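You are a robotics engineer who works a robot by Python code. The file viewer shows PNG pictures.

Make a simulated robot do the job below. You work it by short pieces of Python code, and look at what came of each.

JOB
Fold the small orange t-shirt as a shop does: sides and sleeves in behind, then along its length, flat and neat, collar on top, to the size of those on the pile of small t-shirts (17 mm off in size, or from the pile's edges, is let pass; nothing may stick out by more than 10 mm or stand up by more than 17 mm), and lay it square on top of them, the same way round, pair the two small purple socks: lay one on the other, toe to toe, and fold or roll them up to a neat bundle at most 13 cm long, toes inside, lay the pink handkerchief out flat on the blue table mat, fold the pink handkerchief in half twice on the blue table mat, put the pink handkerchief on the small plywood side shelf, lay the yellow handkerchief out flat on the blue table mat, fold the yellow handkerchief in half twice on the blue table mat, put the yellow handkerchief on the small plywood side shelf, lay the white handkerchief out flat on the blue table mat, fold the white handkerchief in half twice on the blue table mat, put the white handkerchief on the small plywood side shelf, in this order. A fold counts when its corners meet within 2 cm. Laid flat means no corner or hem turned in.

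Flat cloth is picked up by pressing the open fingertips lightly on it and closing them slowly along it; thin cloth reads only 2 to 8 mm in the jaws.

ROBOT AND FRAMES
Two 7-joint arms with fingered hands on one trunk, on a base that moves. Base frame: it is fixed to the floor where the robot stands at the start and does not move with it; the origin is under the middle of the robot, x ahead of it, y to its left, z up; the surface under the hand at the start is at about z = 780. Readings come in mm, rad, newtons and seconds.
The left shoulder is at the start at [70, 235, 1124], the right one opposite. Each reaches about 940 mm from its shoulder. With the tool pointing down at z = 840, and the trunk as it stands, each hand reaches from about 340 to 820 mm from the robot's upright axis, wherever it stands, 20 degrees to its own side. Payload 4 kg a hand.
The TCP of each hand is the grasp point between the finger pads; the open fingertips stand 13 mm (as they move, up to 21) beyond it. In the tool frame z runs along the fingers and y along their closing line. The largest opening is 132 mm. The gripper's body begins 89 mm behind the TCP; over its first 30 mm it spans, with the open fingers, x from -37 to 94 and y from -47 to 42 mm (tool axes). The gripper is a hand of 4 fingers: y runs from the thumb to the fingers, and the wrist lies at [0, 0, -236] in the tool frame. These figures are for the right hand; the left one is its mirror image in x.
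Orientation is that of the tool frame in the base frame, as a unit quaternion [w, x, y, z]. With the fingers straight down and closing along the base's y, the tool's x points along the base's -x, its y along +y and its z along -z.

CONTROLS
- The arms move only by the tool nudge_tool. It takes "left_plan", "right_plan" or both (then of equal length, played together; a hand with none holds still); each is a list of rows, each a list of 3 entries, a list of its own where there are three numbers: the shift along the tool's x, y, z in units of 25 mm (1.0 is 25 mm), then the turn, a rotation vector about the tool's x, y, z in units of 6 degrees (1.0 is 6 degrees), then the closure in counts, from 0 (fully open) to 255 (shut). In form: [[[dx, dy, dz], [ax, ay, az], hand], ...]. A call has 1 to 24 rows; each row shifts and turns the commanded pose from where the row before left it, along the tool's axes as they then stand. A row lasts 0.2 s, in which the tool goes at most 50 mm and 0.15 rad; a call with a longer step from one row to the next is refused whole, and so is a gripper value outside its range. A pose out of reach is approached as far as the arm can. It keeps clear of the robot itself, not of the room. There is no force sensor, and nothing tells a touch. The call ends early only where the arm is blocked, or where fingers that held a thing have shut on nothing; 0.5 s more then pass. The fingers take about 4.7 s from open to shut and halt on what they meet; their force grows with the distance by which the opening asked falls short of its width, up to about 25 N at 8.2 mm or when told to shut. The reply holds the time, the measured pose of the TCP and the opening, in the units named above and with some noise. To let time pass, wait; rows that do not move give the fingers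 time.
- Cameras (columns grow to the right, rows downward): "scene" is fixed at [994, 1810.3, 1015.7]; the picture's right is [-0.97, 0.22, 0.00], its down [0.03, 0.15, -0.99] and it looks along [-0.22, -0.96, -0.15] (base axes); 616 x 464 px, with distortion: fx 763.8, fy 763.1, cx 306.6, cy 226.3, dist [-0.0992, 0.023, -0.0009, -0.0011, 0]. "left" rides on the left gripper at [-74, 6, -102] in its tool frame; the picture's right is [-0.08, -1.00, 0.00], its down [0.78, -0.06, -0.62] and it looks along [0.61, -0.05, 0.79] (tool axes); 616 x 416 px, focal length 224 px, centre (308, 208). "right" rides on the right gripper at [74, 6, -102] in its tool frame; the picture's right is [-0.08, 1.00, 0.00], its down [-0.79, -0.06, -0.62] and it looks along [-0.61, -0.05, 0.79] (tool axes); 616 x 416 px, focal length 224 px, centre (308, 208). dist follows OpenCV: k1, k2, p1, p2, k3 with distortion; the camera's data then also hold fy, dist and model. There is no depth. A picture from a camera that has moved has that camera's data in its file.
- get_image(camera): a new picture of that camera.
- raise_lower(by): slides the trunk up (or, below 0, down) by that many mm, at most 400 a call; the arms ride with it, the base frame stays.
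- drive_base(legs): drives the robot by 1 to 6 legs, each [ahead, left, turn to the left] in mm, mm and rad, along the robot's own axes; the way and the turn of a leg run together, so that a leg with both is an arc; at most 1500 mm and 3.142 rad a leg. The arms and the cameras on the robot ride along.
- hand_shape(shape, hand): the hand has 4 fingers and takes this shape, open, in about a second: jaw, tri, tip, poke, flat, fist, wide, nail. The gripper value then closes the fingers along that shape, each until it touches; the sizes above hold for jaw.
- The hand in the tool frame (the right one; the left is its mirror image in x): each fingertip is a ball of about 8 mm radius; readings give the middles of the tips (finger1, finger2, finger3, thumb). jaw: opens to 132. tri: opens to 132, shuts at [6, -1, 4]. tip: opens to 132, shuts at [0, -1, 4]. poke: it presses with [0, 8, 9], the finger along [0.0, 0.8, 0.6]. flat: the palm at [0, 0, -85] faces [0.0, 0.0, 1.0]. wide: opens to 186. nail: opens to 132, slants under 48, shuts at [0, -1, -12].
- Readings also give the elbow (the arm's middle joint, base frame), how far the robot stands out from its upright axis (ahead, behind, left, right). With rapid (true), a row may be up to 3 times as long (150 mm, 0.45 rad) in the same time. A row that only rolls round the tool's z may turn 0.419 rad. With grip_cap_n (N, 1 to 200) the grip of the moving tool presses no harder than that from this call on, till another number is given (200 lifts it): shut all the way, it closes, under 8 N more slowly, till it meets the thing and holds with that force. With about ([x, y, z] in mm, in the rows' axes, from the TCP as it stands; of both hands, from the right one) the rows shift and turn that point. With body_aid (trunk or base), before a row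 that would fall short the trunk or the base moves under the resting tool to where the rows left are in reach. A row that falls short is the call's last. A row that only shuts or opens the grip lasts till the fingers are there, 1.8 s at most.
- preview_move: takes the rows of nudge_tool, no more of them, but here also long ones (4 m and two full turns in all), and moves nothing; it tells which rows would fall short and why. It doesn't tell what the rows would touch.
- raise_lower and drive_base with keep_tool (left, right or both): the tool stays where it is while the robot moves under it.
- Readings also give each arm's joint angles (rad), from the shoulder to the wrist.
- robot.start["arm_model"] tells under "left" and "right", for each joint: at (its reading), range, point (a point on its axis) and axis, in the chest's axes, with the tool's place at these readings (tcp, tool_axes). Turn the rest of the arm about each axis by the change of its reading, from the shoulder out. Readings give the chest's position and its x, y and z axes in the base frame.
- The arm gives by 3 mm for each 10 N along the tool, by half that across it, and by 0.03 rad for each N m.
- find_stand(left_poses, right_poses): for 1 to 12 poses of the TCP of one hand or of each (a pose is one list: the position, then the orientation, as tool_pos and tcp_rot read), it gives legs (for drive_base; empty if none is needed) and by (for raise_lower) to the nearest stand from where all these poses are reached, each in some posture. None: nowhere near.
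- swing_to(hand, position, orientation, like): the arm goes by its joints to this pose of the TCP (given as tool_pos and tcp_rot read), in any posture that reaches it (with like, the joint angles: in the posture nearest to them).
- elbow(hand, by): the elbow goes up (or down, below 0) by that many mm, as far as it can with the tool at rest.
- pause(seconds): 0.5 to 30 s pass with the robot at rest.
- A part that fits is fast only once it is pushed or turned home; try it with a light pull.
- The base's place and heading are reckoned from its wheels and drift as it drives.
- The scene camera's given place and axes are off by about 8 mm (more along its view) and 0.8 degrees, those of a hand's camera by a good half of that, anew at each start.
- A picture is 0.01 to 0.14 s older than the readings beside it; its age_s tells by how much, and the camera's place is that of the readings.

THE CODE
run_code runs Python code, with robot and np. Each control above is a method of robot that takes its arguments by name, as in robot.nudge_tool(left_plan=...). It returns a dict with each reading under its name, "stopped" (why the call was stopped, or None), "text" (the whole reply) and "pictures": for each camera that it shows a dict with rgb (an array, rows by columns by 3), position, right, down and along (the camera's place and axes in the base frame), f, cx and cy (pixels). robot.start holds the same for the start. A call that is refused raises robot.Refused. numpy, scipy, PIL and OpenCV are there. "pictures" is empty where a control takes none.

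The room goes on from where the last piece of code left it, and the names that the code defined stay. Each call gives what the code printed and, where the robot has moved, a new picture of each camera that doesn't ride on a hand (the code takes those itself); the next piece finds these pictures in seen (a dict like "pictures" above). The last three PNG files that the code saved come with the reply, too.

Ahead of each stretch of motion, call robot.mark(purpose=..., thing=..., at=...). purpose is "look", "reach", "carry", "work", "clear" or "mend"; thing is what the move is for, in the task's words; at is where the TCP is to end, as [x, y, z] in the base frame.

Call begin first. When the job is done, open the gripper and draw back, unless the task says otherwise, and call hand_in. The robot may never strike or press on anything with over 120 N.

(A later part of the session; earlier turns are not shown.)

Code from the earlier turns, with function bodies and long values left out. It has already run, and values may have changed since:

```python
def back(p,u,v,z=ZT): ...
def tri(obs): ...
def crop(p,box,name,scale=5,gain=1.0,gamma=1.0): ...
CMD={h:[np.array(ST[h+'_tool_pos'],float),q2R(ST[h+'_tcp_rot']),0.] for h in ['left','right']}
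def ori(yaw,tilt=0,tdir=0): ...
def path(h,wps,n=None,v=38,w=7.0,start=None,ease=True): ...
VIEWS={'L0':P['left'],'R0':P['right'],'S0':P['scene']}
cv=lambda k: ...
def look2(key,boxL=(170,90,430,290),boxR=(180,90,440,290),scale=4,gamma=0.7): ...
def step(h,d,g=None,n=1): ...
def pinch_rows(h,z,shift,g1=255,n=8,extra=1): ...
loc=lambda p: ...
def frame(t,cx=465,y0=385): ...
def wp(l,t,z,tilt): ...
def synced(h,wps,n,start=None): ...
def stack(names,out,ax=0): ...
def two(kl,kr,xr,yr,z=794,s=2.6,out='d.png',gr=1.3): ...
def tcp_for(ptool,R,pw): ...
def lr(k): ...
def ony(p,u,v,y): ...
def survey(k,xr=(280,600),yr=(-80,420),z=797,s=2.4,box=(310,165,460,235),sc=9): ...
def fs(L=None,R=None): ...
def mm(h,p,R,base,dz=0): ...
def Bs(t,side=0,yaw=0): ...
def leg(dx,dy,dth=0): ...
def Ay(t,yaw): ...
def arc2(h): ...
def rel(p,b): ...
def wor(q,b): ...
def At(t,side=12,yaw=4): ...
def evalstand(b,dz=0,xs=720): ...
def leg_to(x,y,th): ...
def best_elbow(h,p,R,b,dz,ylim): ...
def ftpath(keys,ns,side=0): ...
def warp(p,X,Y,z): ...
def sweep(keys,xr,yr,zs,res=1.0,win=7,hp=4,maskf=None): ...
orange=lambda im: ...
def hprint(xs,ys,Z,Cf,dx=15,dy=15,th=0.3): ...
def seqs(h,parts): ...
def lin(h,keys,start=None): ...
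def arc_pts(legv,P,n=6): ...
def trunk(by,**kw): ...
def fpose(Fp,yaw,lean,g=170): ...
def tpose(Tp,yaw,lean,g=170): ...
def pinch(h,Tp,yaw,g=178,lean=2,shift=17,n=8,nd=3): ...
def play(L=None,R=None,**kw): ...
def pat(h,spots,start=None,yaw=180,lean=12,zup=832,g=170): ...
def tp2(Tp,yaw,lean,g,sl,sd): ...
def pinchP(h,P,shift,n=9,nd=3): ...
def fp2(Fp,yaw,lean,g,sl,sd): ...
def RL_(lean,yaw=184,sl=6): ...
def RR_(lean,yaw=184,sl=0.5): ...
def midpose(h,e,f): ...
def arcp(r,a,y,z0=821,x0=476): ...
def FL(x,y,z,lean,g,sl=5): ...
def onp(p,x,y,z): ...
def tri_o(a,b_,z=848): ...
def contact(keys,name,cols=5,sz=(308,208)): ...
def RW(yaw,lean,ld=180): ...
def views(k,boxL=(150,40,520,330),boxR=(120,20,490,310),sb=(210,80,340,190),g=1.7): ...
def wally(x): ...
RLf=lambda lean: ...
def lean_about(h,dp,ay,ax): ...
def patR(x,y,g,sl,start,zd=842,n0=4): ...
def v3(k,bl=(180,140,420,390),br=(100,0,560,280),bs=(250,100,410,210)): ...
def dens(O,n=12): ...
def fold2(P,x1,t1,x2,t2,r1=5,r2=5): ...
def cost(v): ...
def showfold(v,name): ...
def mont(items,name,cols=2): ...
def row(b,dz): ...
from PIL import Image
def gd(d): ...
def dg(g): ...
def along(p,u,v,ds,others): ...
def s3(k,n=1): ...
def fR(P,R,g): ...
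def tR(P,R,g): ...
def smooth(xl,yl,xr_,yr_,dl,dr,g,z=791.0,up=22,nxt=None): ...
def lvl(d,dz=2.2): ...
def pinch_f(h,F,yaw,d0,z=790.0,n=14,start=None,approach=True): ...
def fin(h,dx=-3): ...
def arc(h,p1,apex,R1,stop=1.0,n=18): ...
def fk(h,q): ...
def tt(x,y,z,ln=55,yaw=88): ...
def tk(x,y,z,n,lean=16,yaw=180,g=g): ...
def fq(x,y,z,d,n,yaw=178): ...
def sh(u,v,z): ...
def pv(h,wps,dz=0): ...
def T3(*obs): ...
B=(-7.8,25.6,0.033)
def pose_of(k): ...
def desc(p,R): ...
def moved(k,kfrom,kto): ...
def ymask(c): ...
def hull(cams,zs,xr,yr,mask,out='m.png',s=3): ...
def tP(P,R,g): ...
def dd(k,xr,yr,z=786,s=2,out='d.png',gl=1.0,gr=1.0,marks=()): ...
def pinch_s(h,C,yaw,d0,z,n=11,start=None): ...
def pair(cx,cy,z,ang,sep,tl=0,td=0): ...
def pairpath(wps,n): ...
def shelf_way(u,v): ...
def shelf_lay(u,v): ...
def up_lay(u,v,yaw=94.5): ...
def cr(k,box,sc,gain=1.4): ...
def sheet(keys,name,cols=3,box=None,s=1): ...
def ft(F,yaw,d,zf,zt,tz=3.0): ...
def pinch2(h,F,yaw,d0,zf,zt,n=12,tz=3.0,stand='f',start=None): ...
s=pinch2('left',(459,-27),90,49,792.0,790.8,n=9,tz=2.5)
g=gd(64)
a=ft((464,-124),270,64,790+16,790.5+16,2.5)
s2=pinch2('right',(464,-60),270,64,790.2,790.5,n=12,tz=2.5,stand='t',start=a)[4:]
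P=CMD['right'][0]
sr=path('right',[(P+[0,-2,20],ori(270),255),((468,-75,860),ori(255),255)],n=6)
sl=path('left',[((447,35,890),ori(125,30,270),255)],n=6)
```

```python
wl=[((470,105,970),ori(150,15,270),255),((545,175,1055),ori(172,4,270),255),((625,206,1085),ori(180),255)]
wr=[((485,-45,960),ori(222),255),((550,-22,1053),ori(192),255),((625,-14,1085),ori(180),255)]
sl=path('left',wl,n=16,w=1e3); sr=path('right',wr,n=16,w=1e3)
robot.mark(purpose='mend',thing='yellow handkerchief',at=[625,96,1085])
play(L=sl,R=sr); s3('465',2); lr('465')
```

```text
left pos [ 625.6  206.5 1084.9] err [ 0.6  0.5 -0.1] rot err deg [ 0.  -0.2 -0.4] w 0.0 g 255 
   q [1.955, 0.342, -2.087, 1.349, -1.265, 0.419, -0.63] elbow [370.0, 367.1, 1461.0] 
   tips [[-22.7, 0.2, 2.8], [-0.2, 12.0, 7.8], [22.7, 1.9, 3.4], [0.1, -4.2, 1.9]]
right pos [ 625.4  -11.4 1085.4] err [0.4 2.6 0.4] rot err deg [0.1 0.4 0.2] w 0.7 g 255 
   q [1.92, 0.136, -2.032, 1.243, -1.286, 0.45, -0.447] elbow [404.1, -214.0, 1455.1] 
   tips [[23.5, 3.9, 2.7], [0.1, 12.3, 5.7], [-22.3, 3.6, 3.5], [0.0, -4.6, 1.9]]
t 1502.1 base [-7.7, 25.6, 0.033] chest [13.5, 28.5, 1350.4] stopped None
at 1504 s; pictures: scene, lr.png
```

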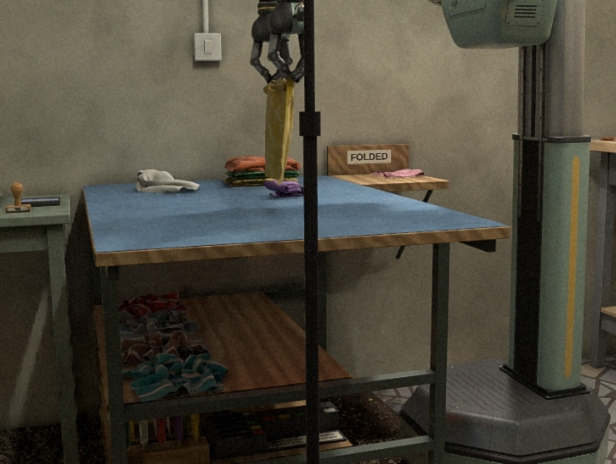

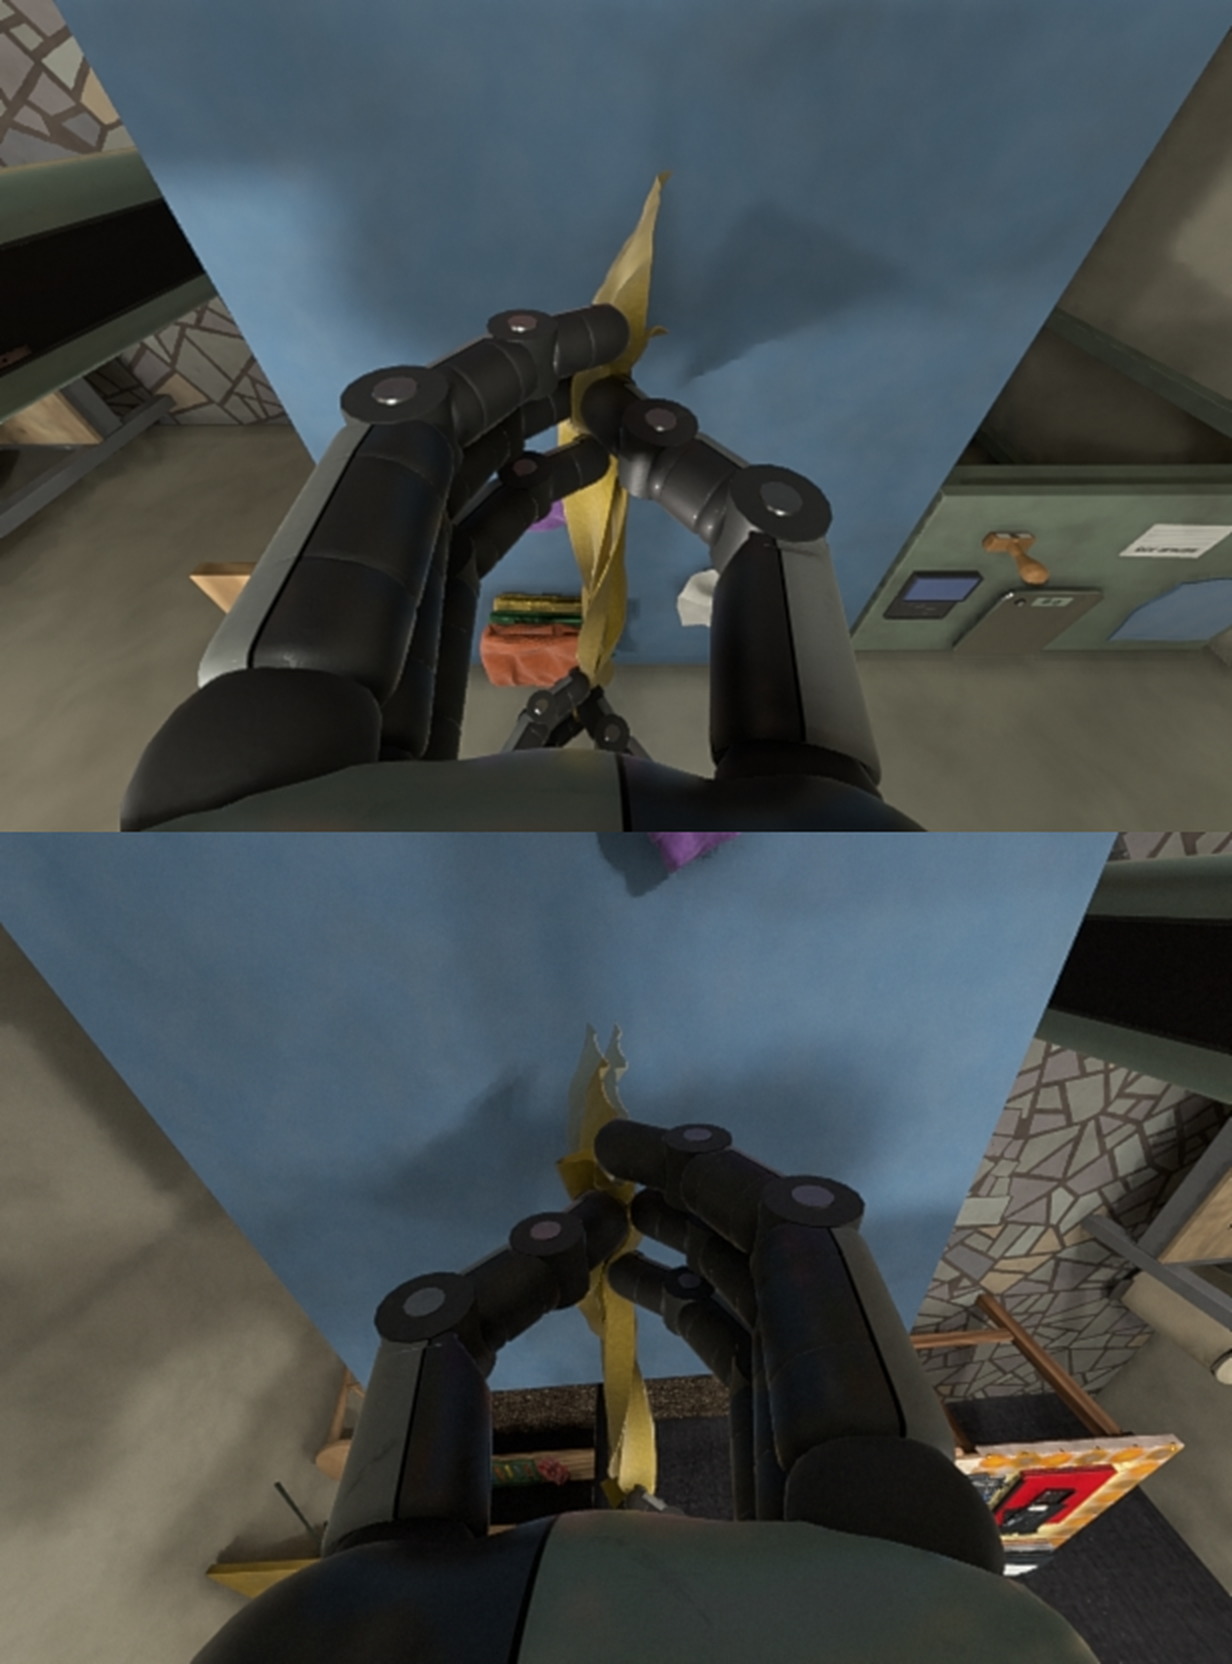

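```python
crop(VIEWS['R465'],(255,80,355,340),'c.png',scale=5,gain=1.6)
crop(VIEWS['L465'],(255,70,355,360),'e.png',scale=5,gain=1.3)
crop(VIEWS['S465'],(230,50,330,215),'f.png',scale=7,gain=1.5)
a=np.array(Image.open('c.png'));b=np.array(Image.open('e.png'));h=max(a.shape[0],b.shape[0])
Image.fromarray(np.hstack([np.pad(a,((0,h-a.shape[0]),(0,0),(0,0))),np.pad(b,((0,h-b.shape[0]),(0,0),(0,0)))])).save('c.png')
import os; os.remove('e.png')
for nm,uv in (('R465',(295,96)),('R465',(308,96)),('L465',(332,87))):
    for z in (820,850): print(nm,uv,np.round(back(cv(nm),*uv,z)))
```

```text
R465 (295, 96) [641. -13. 820.]
R465 (295, 96) [640. -19. 850.]
R465 (308, 96) [622. -12. 820.]
R465 (308, 96) [622. -18. 850.]
L465 (332, 87) [666. 225. 820.]
L465 (332, 87) [663. 230. 850.]
at 1504 s; pictures: f.png, c.png
```

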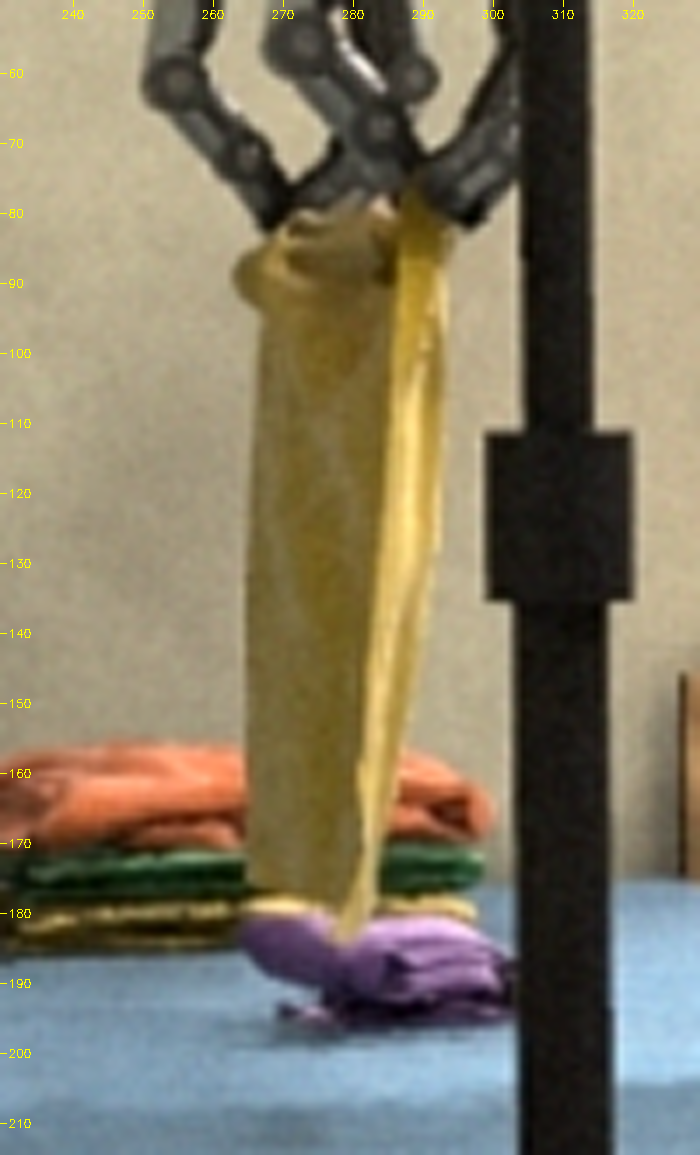

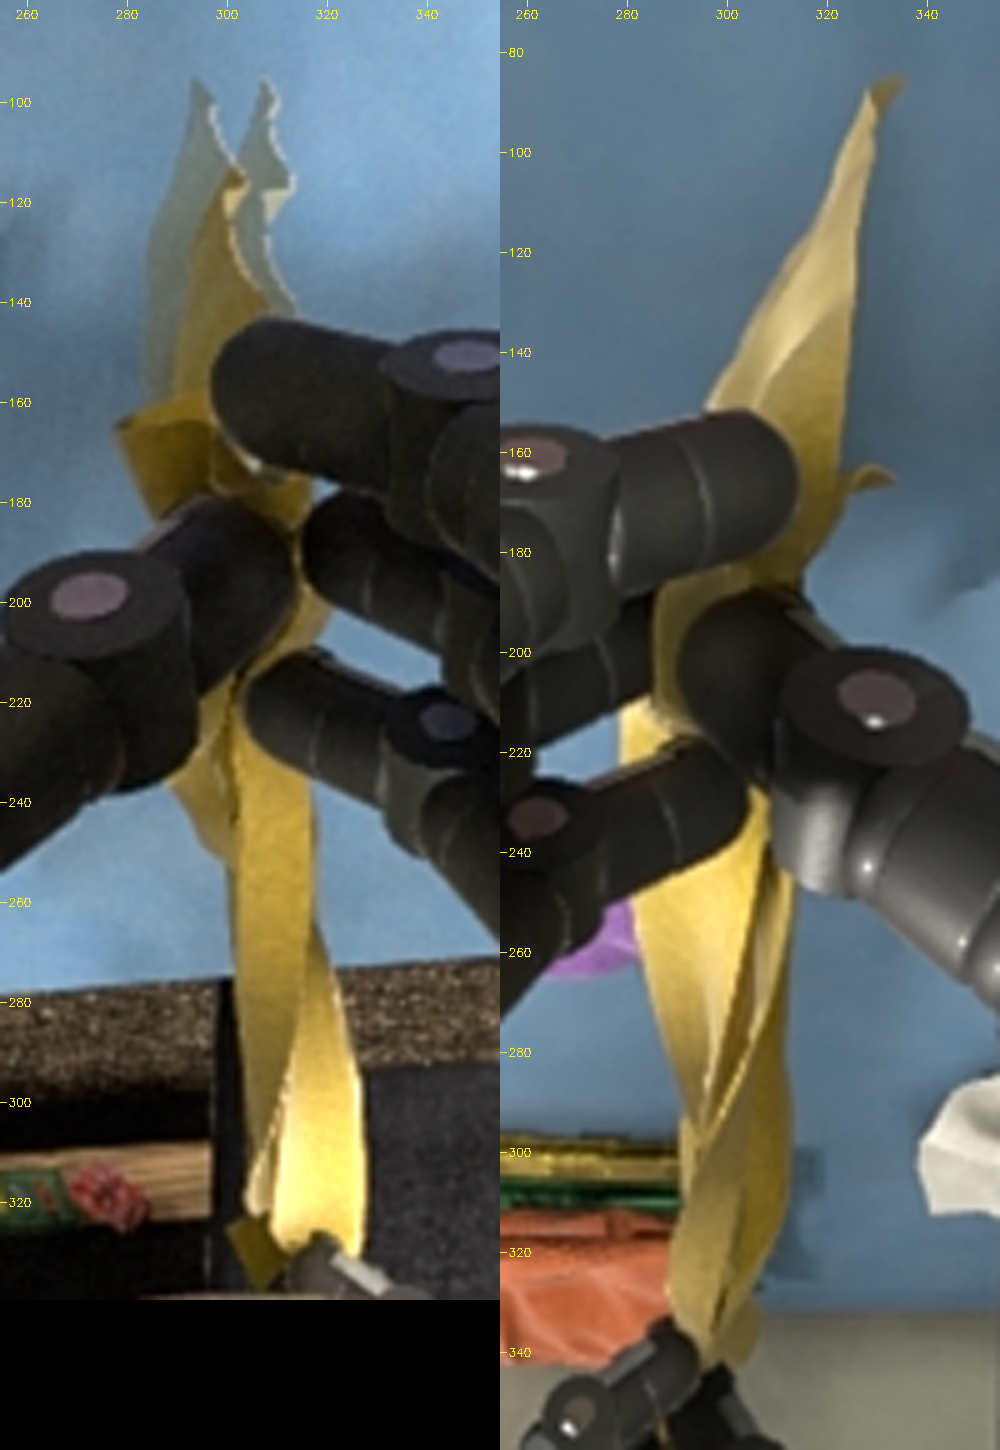

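```python
W=[pair(628,97,1045,90,217,4,0),pair(575,97,990,90,217,12,0),pair(500,97,910,90,217,18,0),pair(430,97,840,90,217,18,0),pair(395,97,814,90,217,14,0),pair(374,97,803,90,217,10,0)]
sl,sr=pairpath(W,17)
robot.mark(purpose='work',thing='yellow handkerchief',at=[374,97,803])
play(L=sl,R=sr); s3('466',1); lr('466'); dd('466',(300,680),(-100,290),z=786,s=2)
```

```text
left pos [372.8 207.9 803. ] err [-1.2  2.4  0. ] rot err deg [ 0.  -0.2 -0.1] w 0.0 g 255 
   q [1.354, 0.613, -2.196, 2.047, -0.887, -0.665, -0.305] elbow [337.0, 453.1, 1267.0] 
   tips [[-22.7, 0.2, 2.8], [-0.2, 12.0, 7.8], [22.7, 1.9, 3.4], [0.1, -4.2, 1.9]]
right pos [372.3 -10.6 802.7] err [-1.7  0.9 -0.3] rot err deg [ 0.1 -0.1  0. ] w 0.7 g 255 
   q [1.367, 0.194, -2.187, 1.915, -1.03, -0.586, 0.143] elbow [408.2, -236.1, 1262.1] 
   tips [[23.5, 3.9, 2.7], [0.1, 12.3, 5.7], [-22.0, 2.7, 3.4], [0.0, -4.6, 1.9]]
t 1507.8 base [-7.8, 25.6, 0.033] chest [11.1, 28.8, 1350.7] stopped None
at 1508 s; pictures: scene, lr.png, d.png
```

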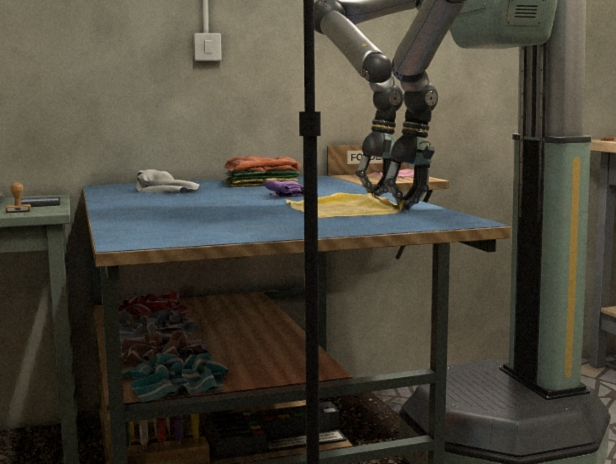

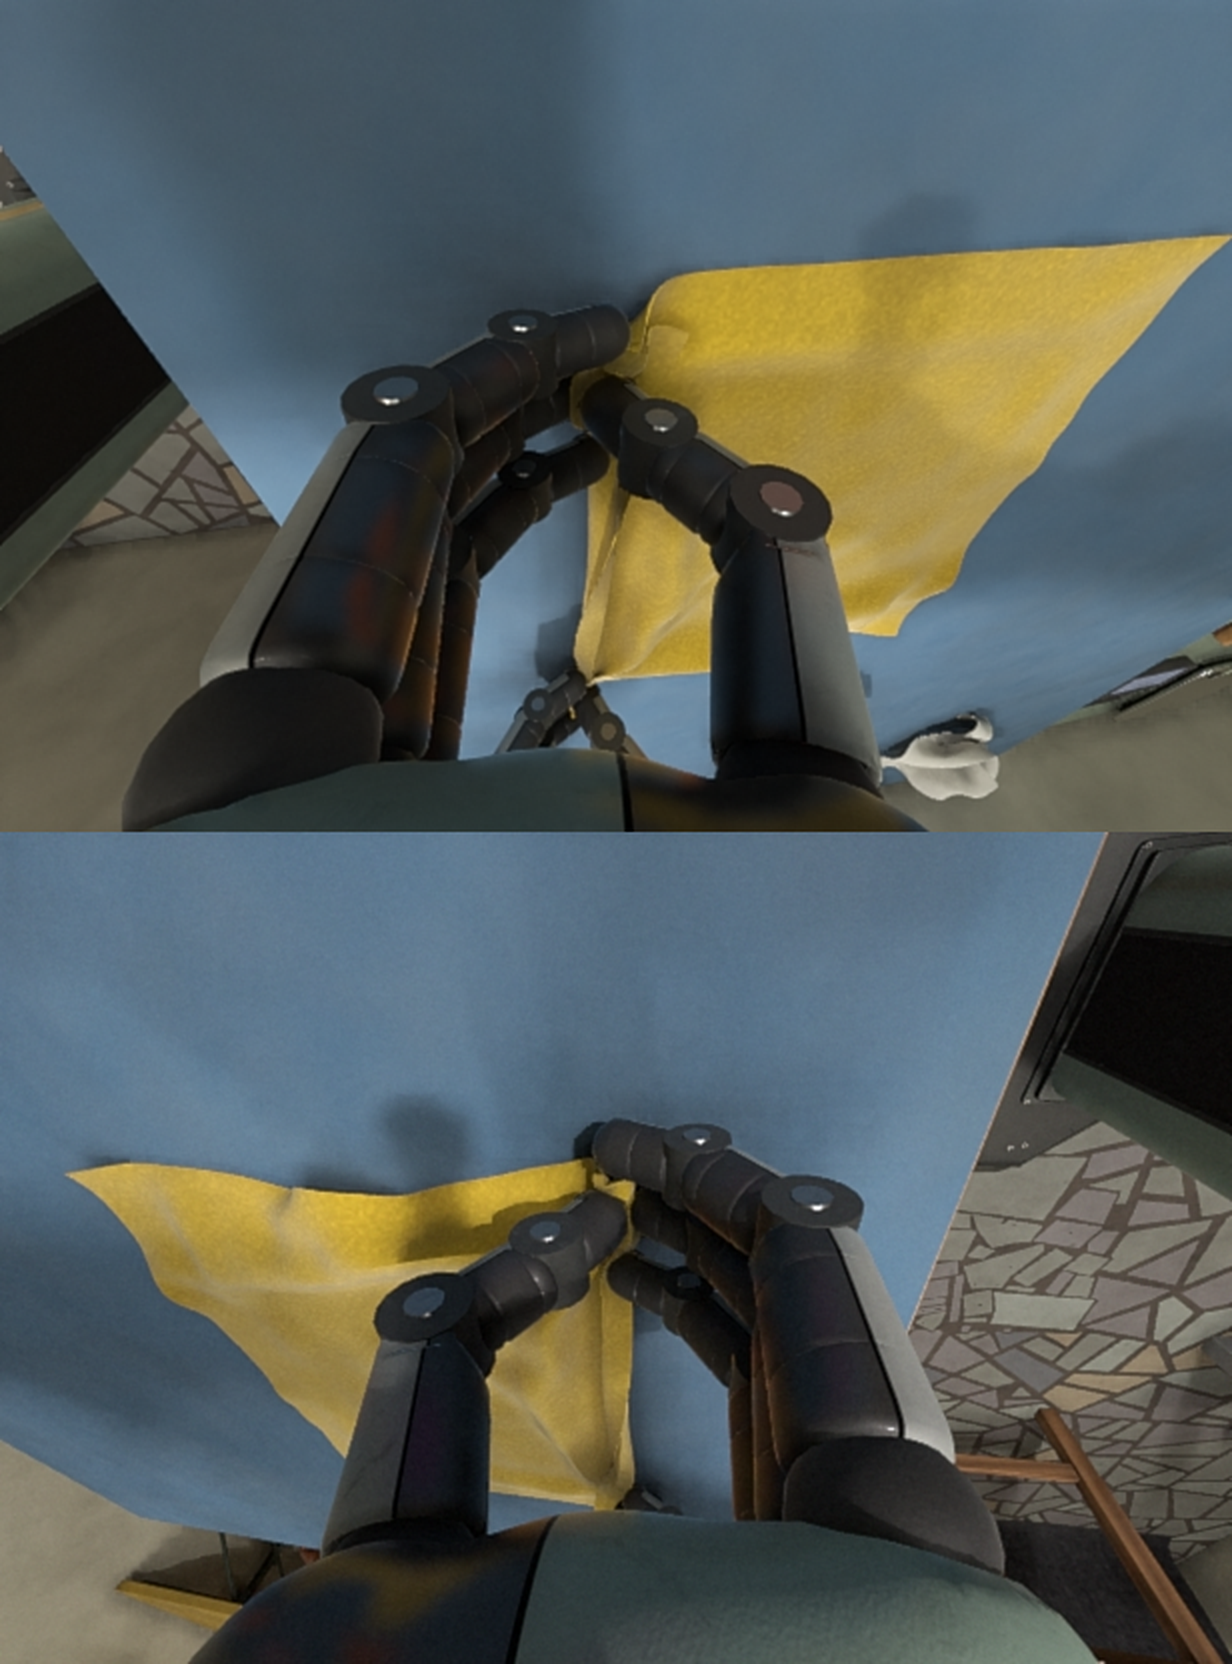

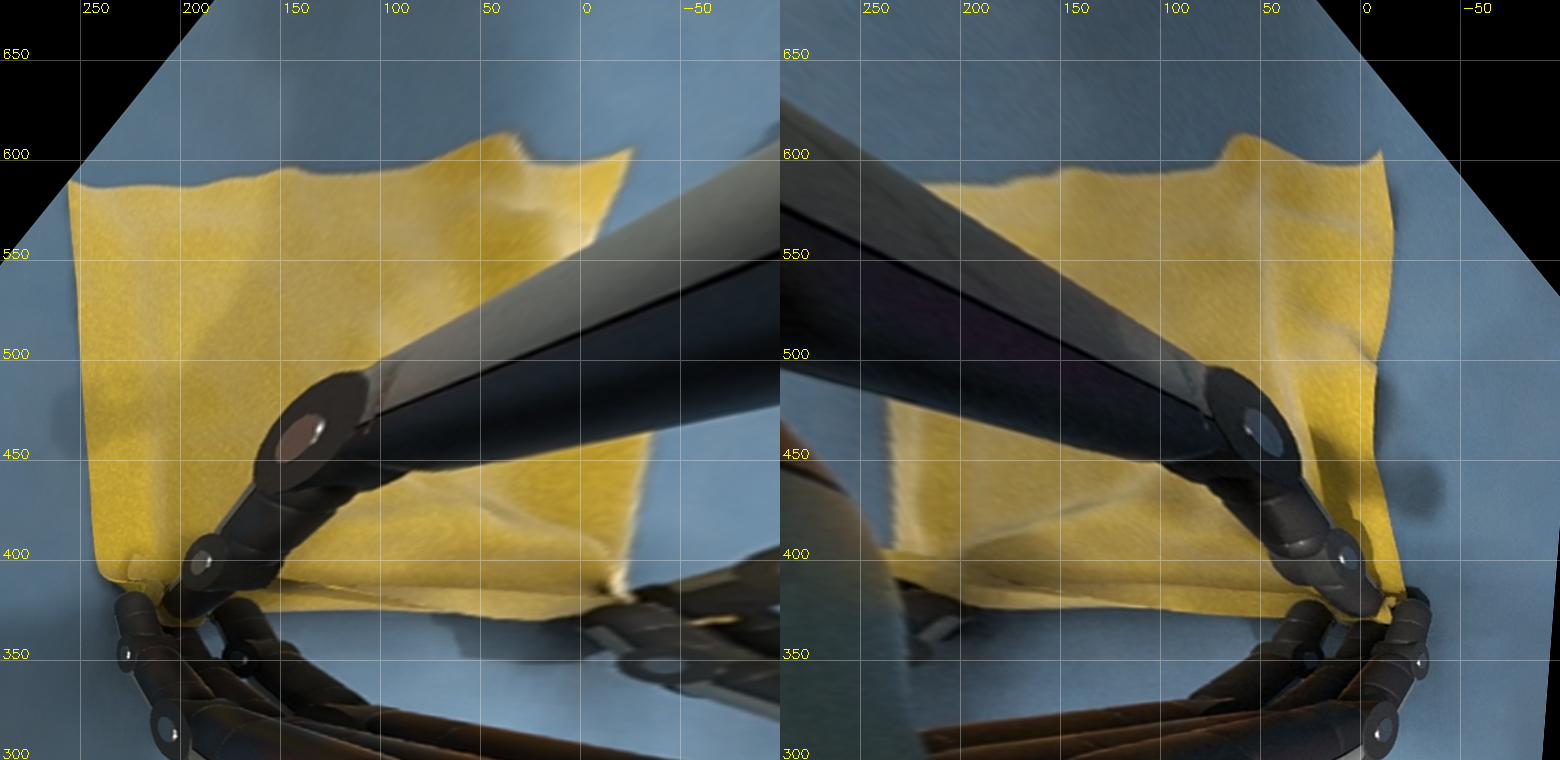

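```python
def rel_t(h,yaw,nxt,lean0=10,dz=0,d1=62):
    P,R,_=CMD[h]; T=P+R.apply([0,-9.7,3.5])+[0,0,dz]; td=yaw+180
    keys=[tP(T,ori(yaw,lean0*0.6,td),gd(30))+(3,),tP(T+[0,0,1],ori(yaw,0,td),gd(50))+(4,),tP(T+[0,0,4],ori(yaw,0,td),gd(d1))+(2,)]
    s=lin(h,keys)
    return s+path(h,[(keys[-1][0]+[0,0,32],ori(yaw),gd(d1))]+nxt,n=9,start=keys[-1][:3])
sl=rel_t('left',180,[((425,205,900),ori(180),gd(62))]); sr=rel_t('right',180,[((425,-15,900),ori(180),gd(62))])
robot.mark(purpose='clear',thing='yellow handkerchief',at=[425,97,900])
play(L=sl,R=sr); s3('467',1); lr('467'); dd('467',(300,680),(-100,290),z=786,s=2)
```

```text
left pos [424.2 206.8 900.1] err [-0.8  1.8  0.1] rot err deg [ 0.   0.2 -0.2] w 43.4 g 170.00000000000003 
   q [1.587, 0.618, -2.044, 2.009, -1.138, -0.19, -0.26] elbow [349.0, 452.8, 1339.0] 
   tips [[-22.7, 30.1, 4.3], [0.2, 29.7, 4.5], [22.3, 29.6, 5.4], [-0.1, -31.6, 4.4]]
right pos [424.4 -14.5 899.9] err [-0.6  0.5 -0.1] rot err deg [0.2 0.2 0. ] w 43.0 g 170.00000000000003 
   q [1.578, 0.305, -2.019, 1.908, -1.14, -0.148, 0.033] elbow [414.0, -271.9, 1337.9] 
   tips [[23.9, 30.6, 5.2], [-0.5, 29.6, 5.0], [-22.6, 29.5, 5.3], [0.1, -31.0, 3.9]]
t 1512.0 base [-7.8, 25.6, 0.033] chest [12.0, 28.2, 1350.1] stopped None
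at 1512 s; pictures: scene, lr.png, d.png
```

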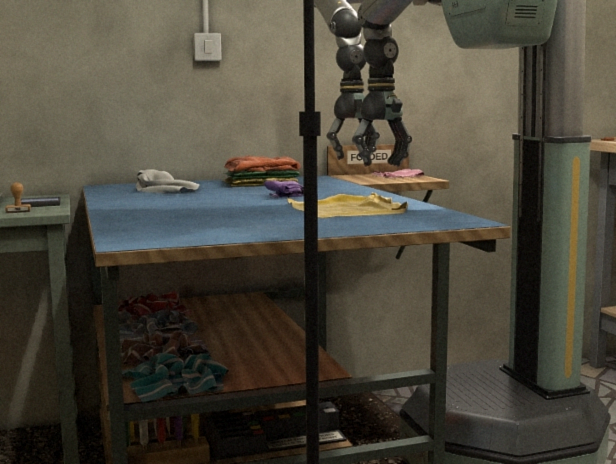

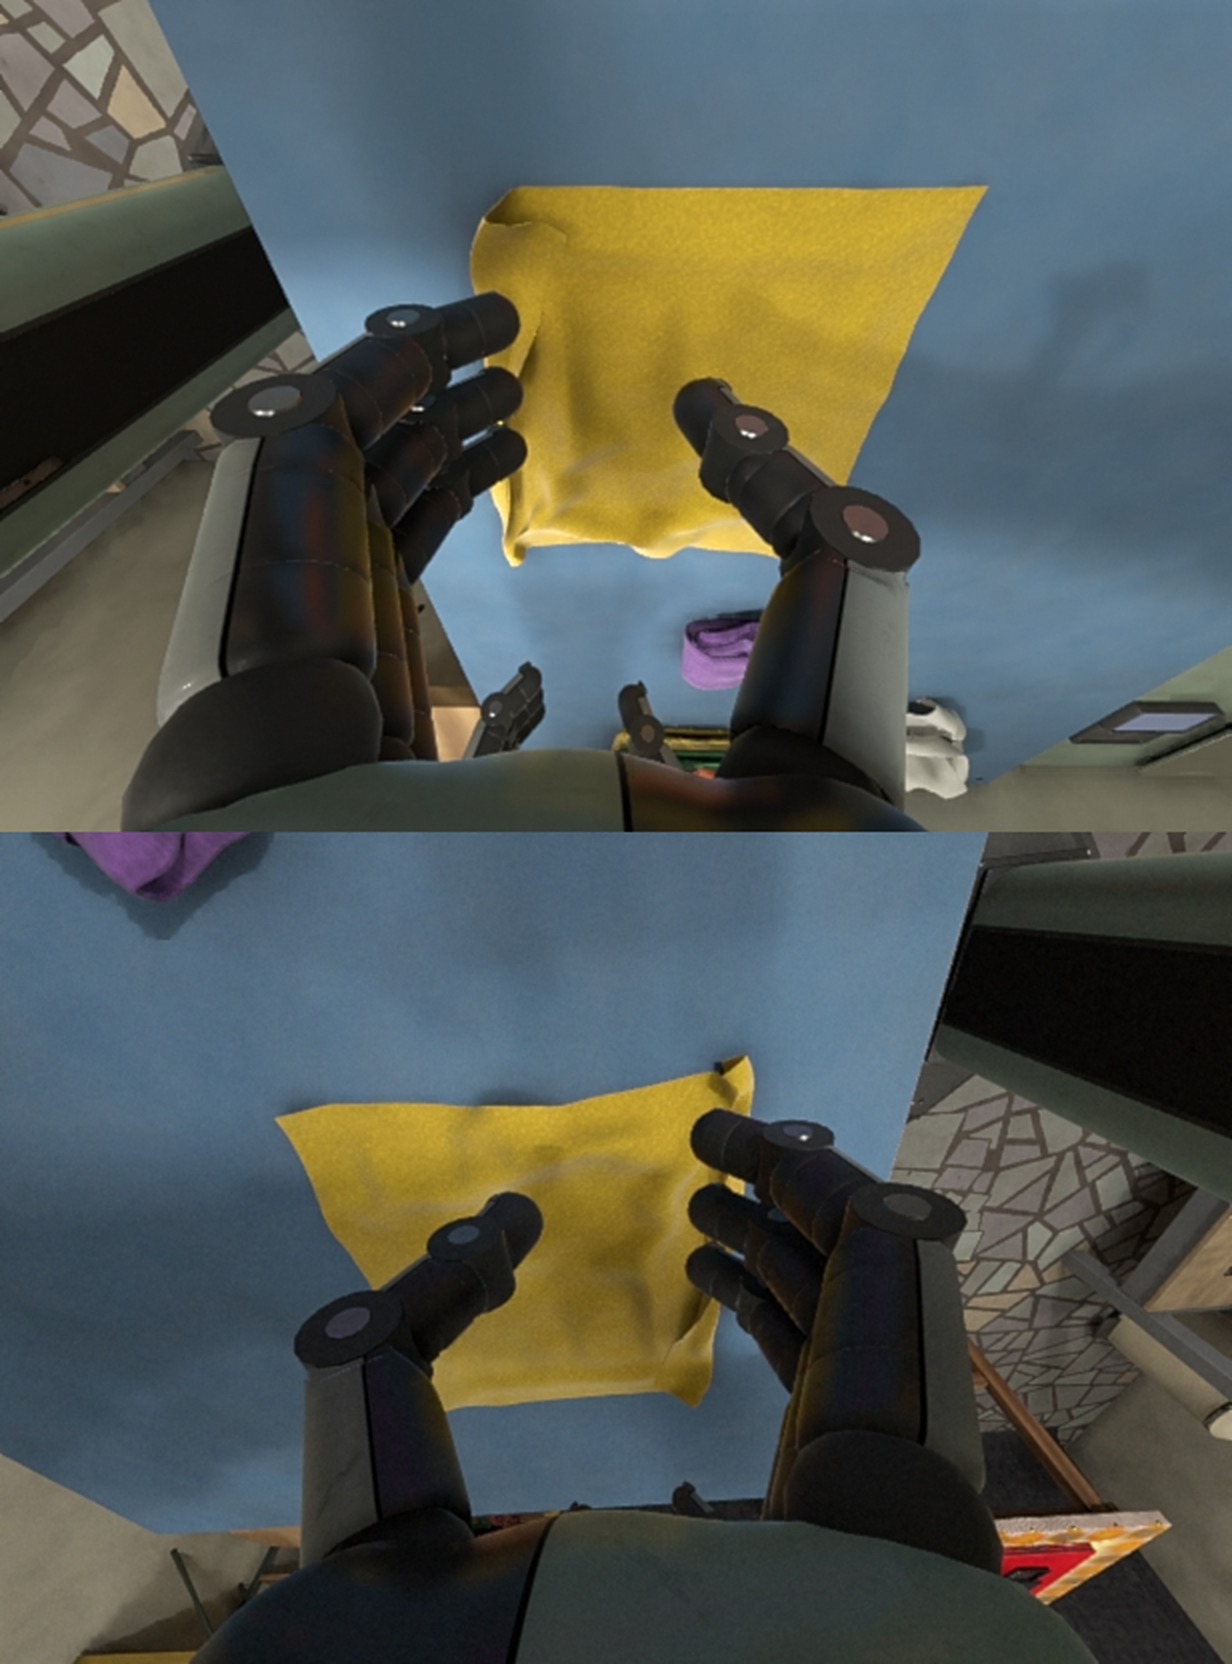

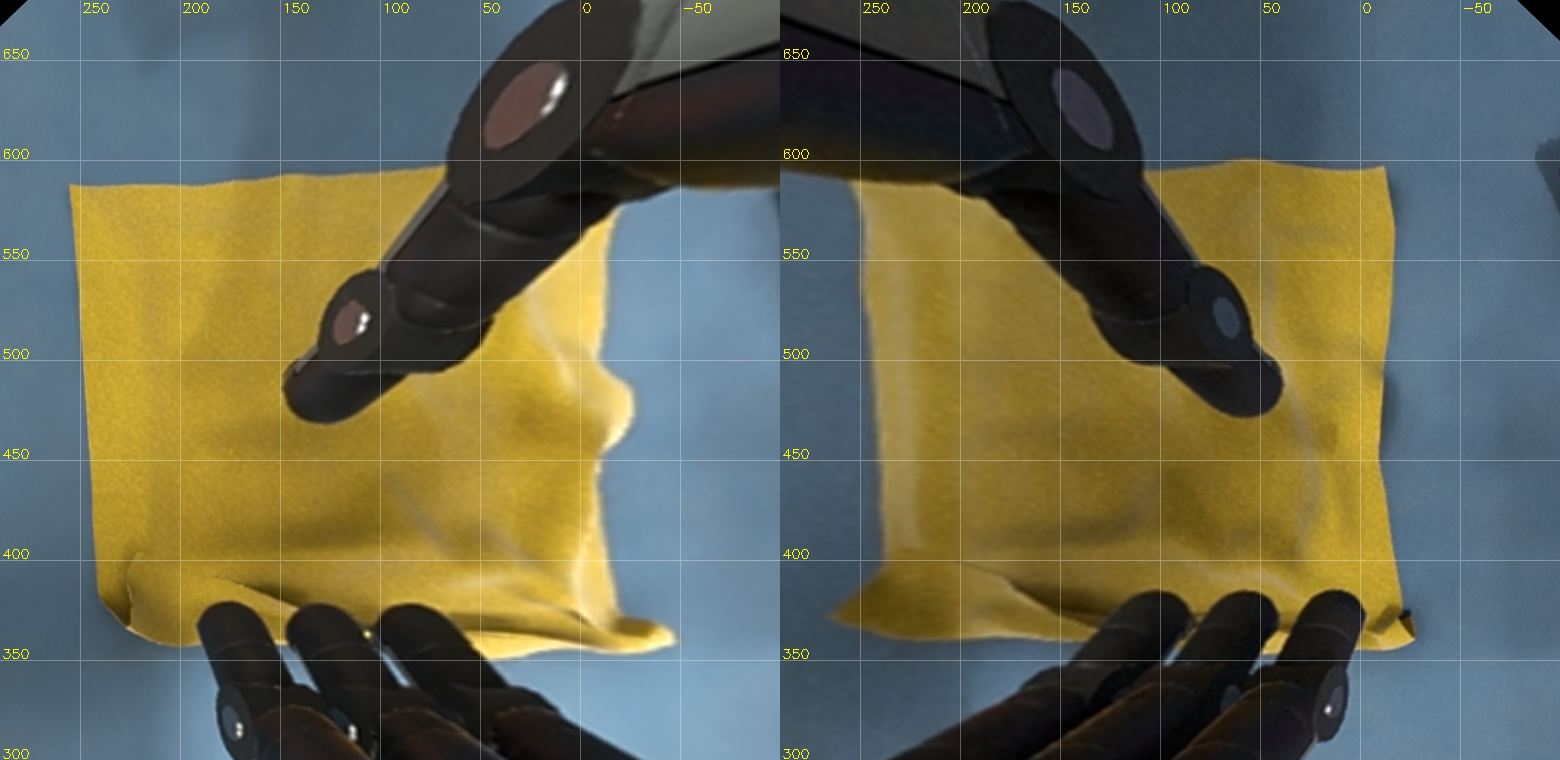

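```python
crop(VIEWS['R467'],(320,95,400,300),'c.png',scale=6,gain=1.2)
crop(VIEWS['L467'],(220,80,300,295),'e.png',scale=6,gain=1.2)
a=np.array(Image.open('c.png'));b=np.array(Image.open('e.png'));h=max(a.shape[0],b.shape[0])
Image.fromarray(np.hstack([np.pad(a,((0,h-a.shape[0]),(0,0),(0,0))),np.pad(b,((0,h-b.shape[0]),(0,0),(0,0)))])).save('c.png')
os.remove('e.png')
print(tri([(cv('R467'),373,112),(cv('L467'),257,283)]))
print(tri([(cv('R467'),348,287),(cv('L467'),241,111)]))
```

```text
(array([364. , -30. , 797.6]), [array([-0.7, -0. ]), array([-0.4,  0.1])])
(array([373. , 230.7, 807. ]), [array([0.9, 0.2]), array([1.7, 0. ])])
at 1512 s; pictures: c.png
```

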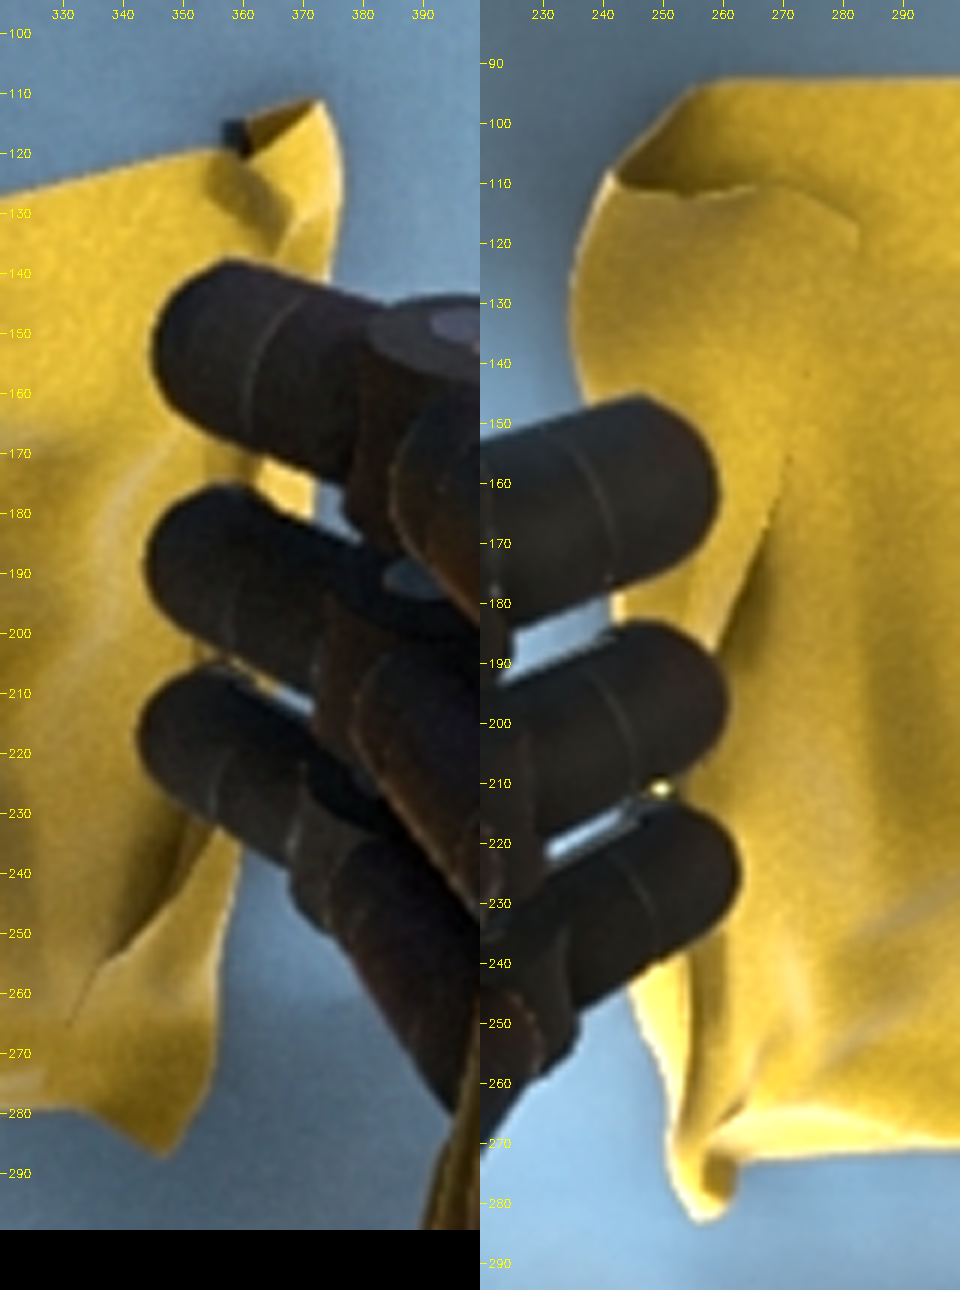

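```python
g=gd(62)
out=[]
for h,y,y2,x0 in (('left',204,218,415),('right',-2,-2,400)):
    a=fpose((x0+4,y,815),180,6,g)
    keys=[fpose((x0,y,797),180,6,g)+(2,),fpose((365,(y+y2)/2,797),180,6,g)+(3,),fpose((322,y2,797),180,6,g)+(3,),fpose((312,y2,812),180,6,g)+(2,)]
    s=path(h,[a],n=5)+lin(h,keys,start=a)
    s+=path(h,[((375,y2,860),ori(180),g),((440,y2,880),ori(180),g)],n=6,start=keys[-1][:3]); out.append(s)
robot.mark(purpose='work',thing='yellow handkerchief',at=[440,108,880])
play(L=out[0],R=out[1]); s3('468',1); lr('468'); dd('468',(280,660),(-100,290),z=786,s=2)
```

```text
left pos [439.2 220.7 880.2] err [-0.8  2.7  0.2] rot err deg [ 0.2 -0.  -0.1] w 43.4 g 170.00000000000003 
   q [1.564, 0.621, -2.08, 1.93, -1.087, -0.192, -0.34] elbow [347.0, 454.9, 1333.0] 
   tips [[-22.7, 30.1, 4.3], [0.2, 29.7, 4.5], [22.3, 29.6, 5.4], [-0.1, -31.6, 4.4]]
right pos [438.5  -1.1 880.3] err [-1.5  0.9  0.3] rot err deg [0.2 0.2 0.2] w 43.0 g 170.00000000000003 
   q [1.534, 0.258, -2.026, 1.801, -1.119, -0.148, -0.021] elbow [416.0, -255.9, 1324.0] 
   tips [[23.9, 30.6, 5.2], [-0.5, 29.6, 5.0], [-22.6, 29.5, 5.3], [0.1, -31.0, 3.9]]
t 1516.7 base [-7.8, 25.6, 0.033] chest [12.2, 28.5, 1351.1] stopped None
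at 1517 s; pictures: scene, lr.png, d.png
```

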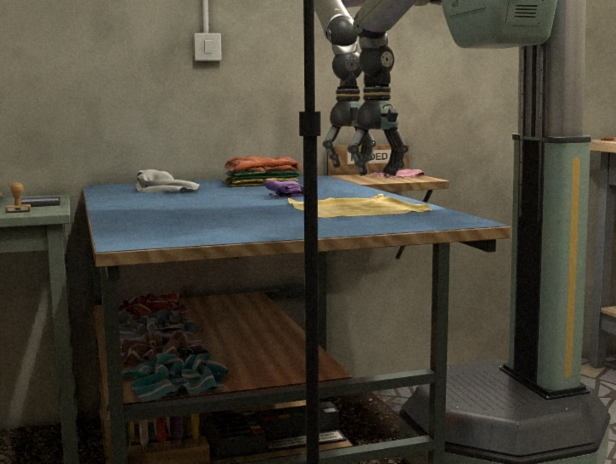

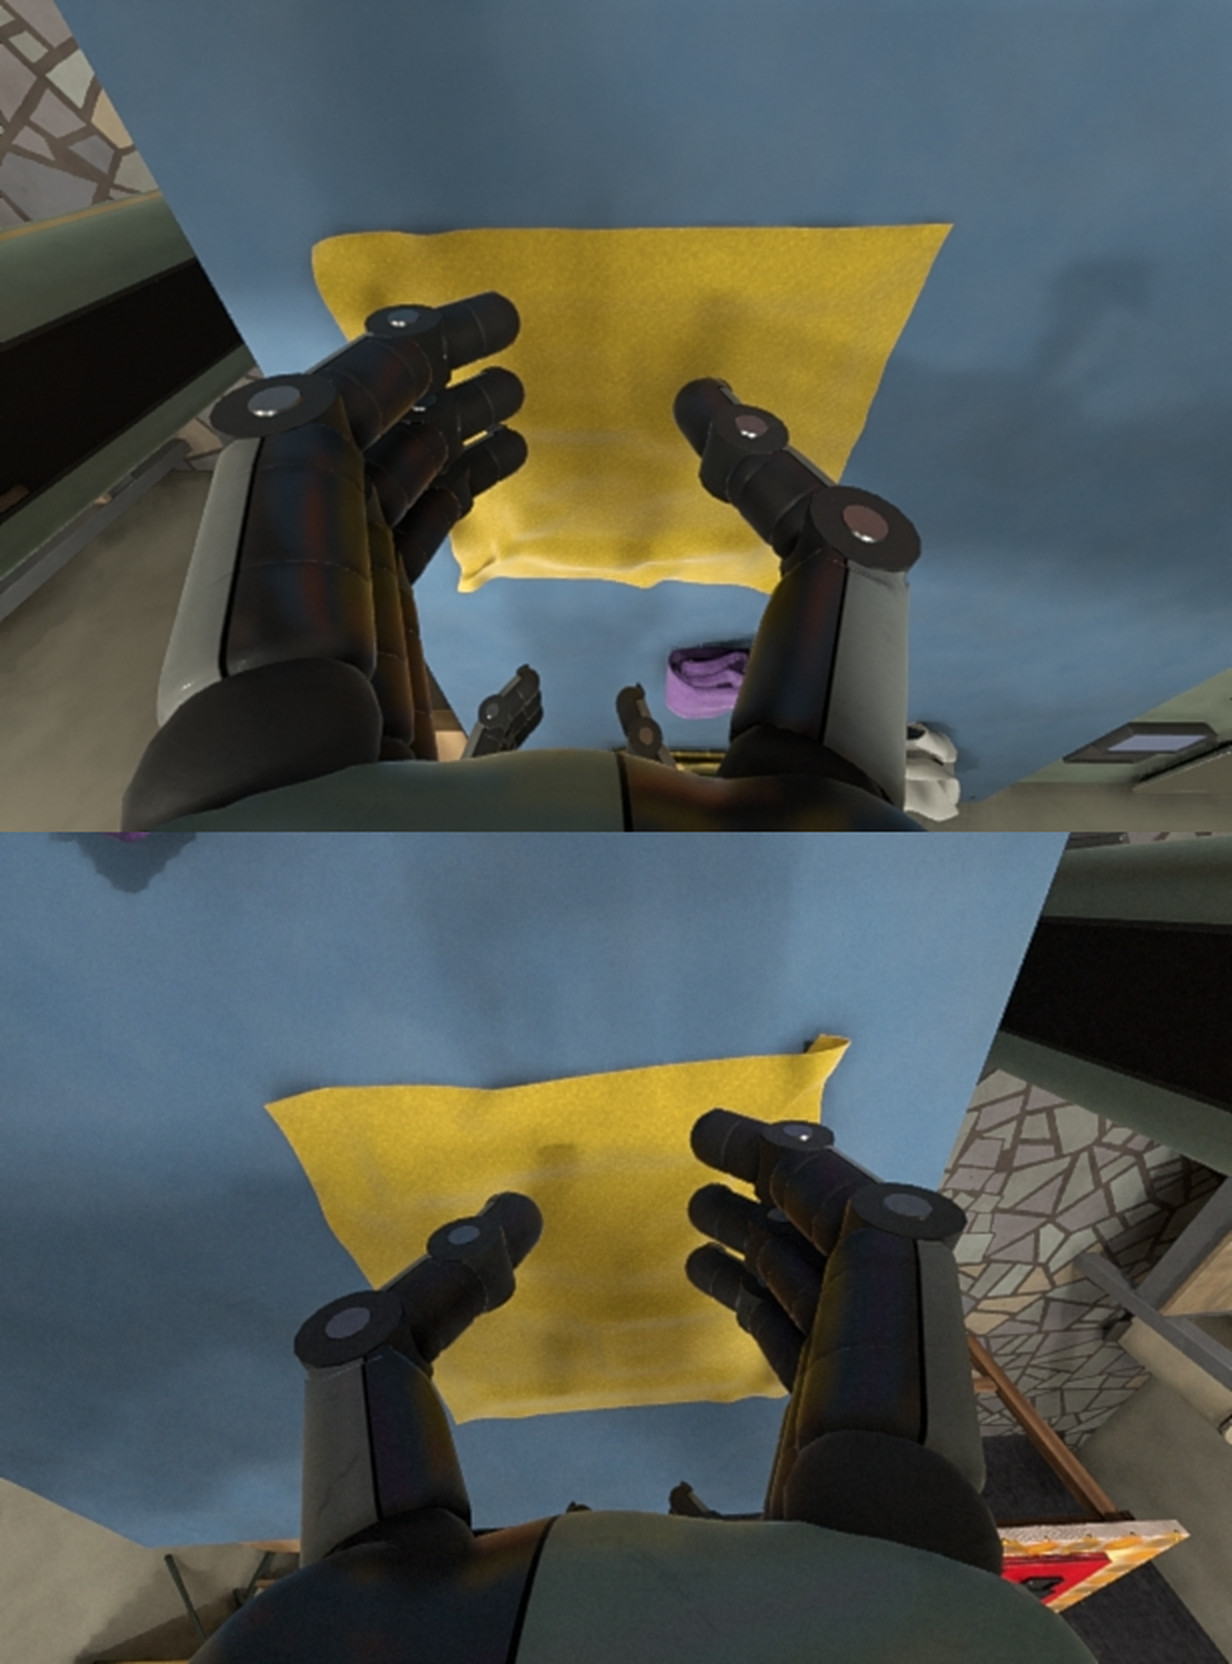

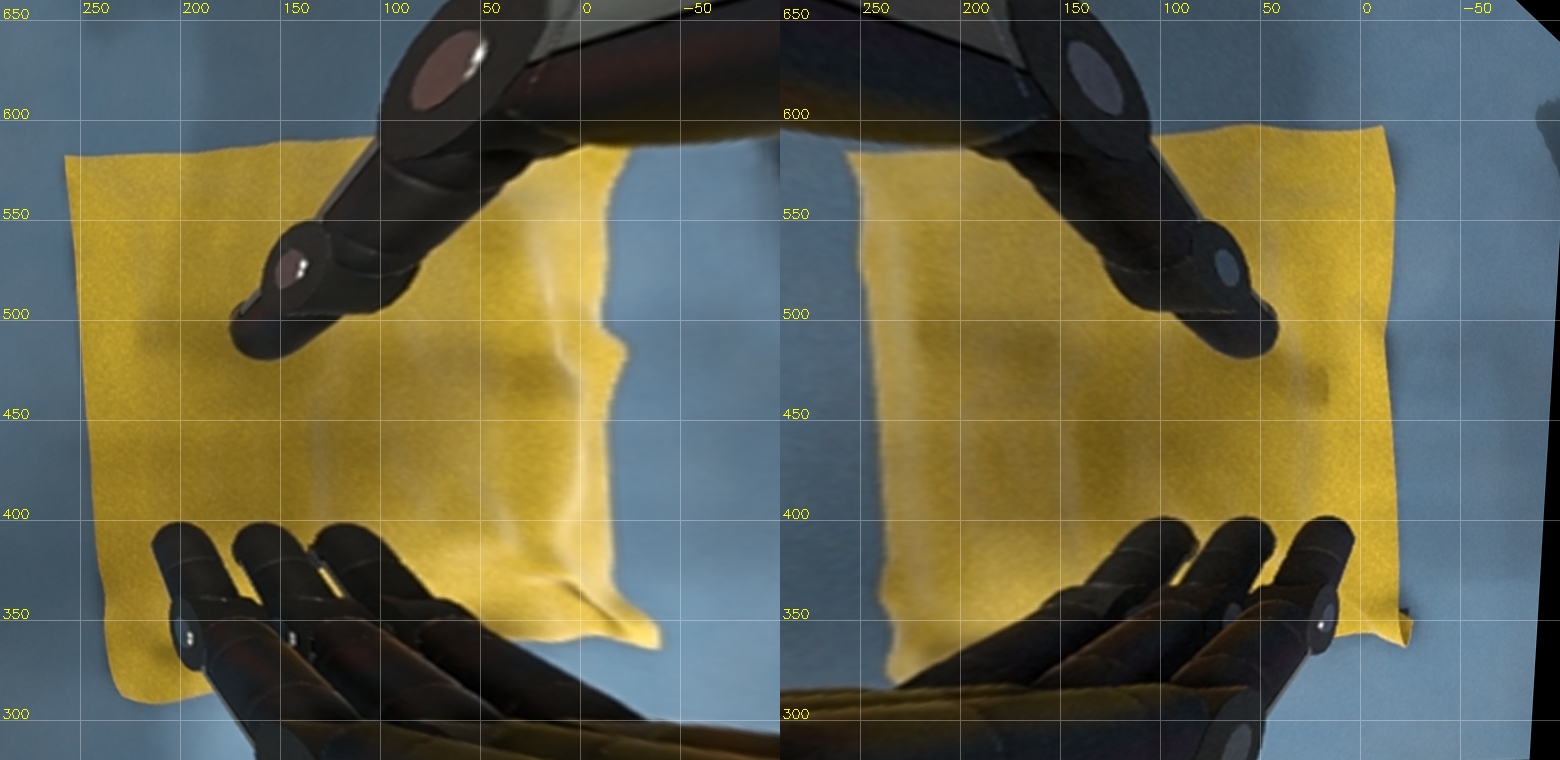

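```python
crop(VIEWS['R468'],(375,90,440,155),'c.png',scale=12,gain=1.1)
crop(VIEWS['L468'],(210,255,275,305),'e.png',scale=12,gain=0.9)
a=np.array(Image.open('c.png'));b=np.array(Image.open('e.png'));h=max(a.shape[0],b.shape[0])
Image.fromarray(np.hstack([np.pad(a,((0,h-a.shape[0]),(0,0),(0,0))),np.pad(b,((0,h-b.shape[0]),(0,0),(0,0)))])).save('c.png')
os.remove('e.png')
print(tri([(cv('R468'),425,104),(cv('L468'),229,295)]))
print(tri([(cv('R468'),411,101),(cv('L468'),235,295)]))
```

```text
(array([340.3, -25. , 793.7]), [array([-0.1, -0. ]), array([-0.,  0.])])
(array([349.9, -27.3, 791.5]), [array([1.6, 0.1]), array([ 0.8, -0.2])])
at 1517 s; pictures: c.png
```

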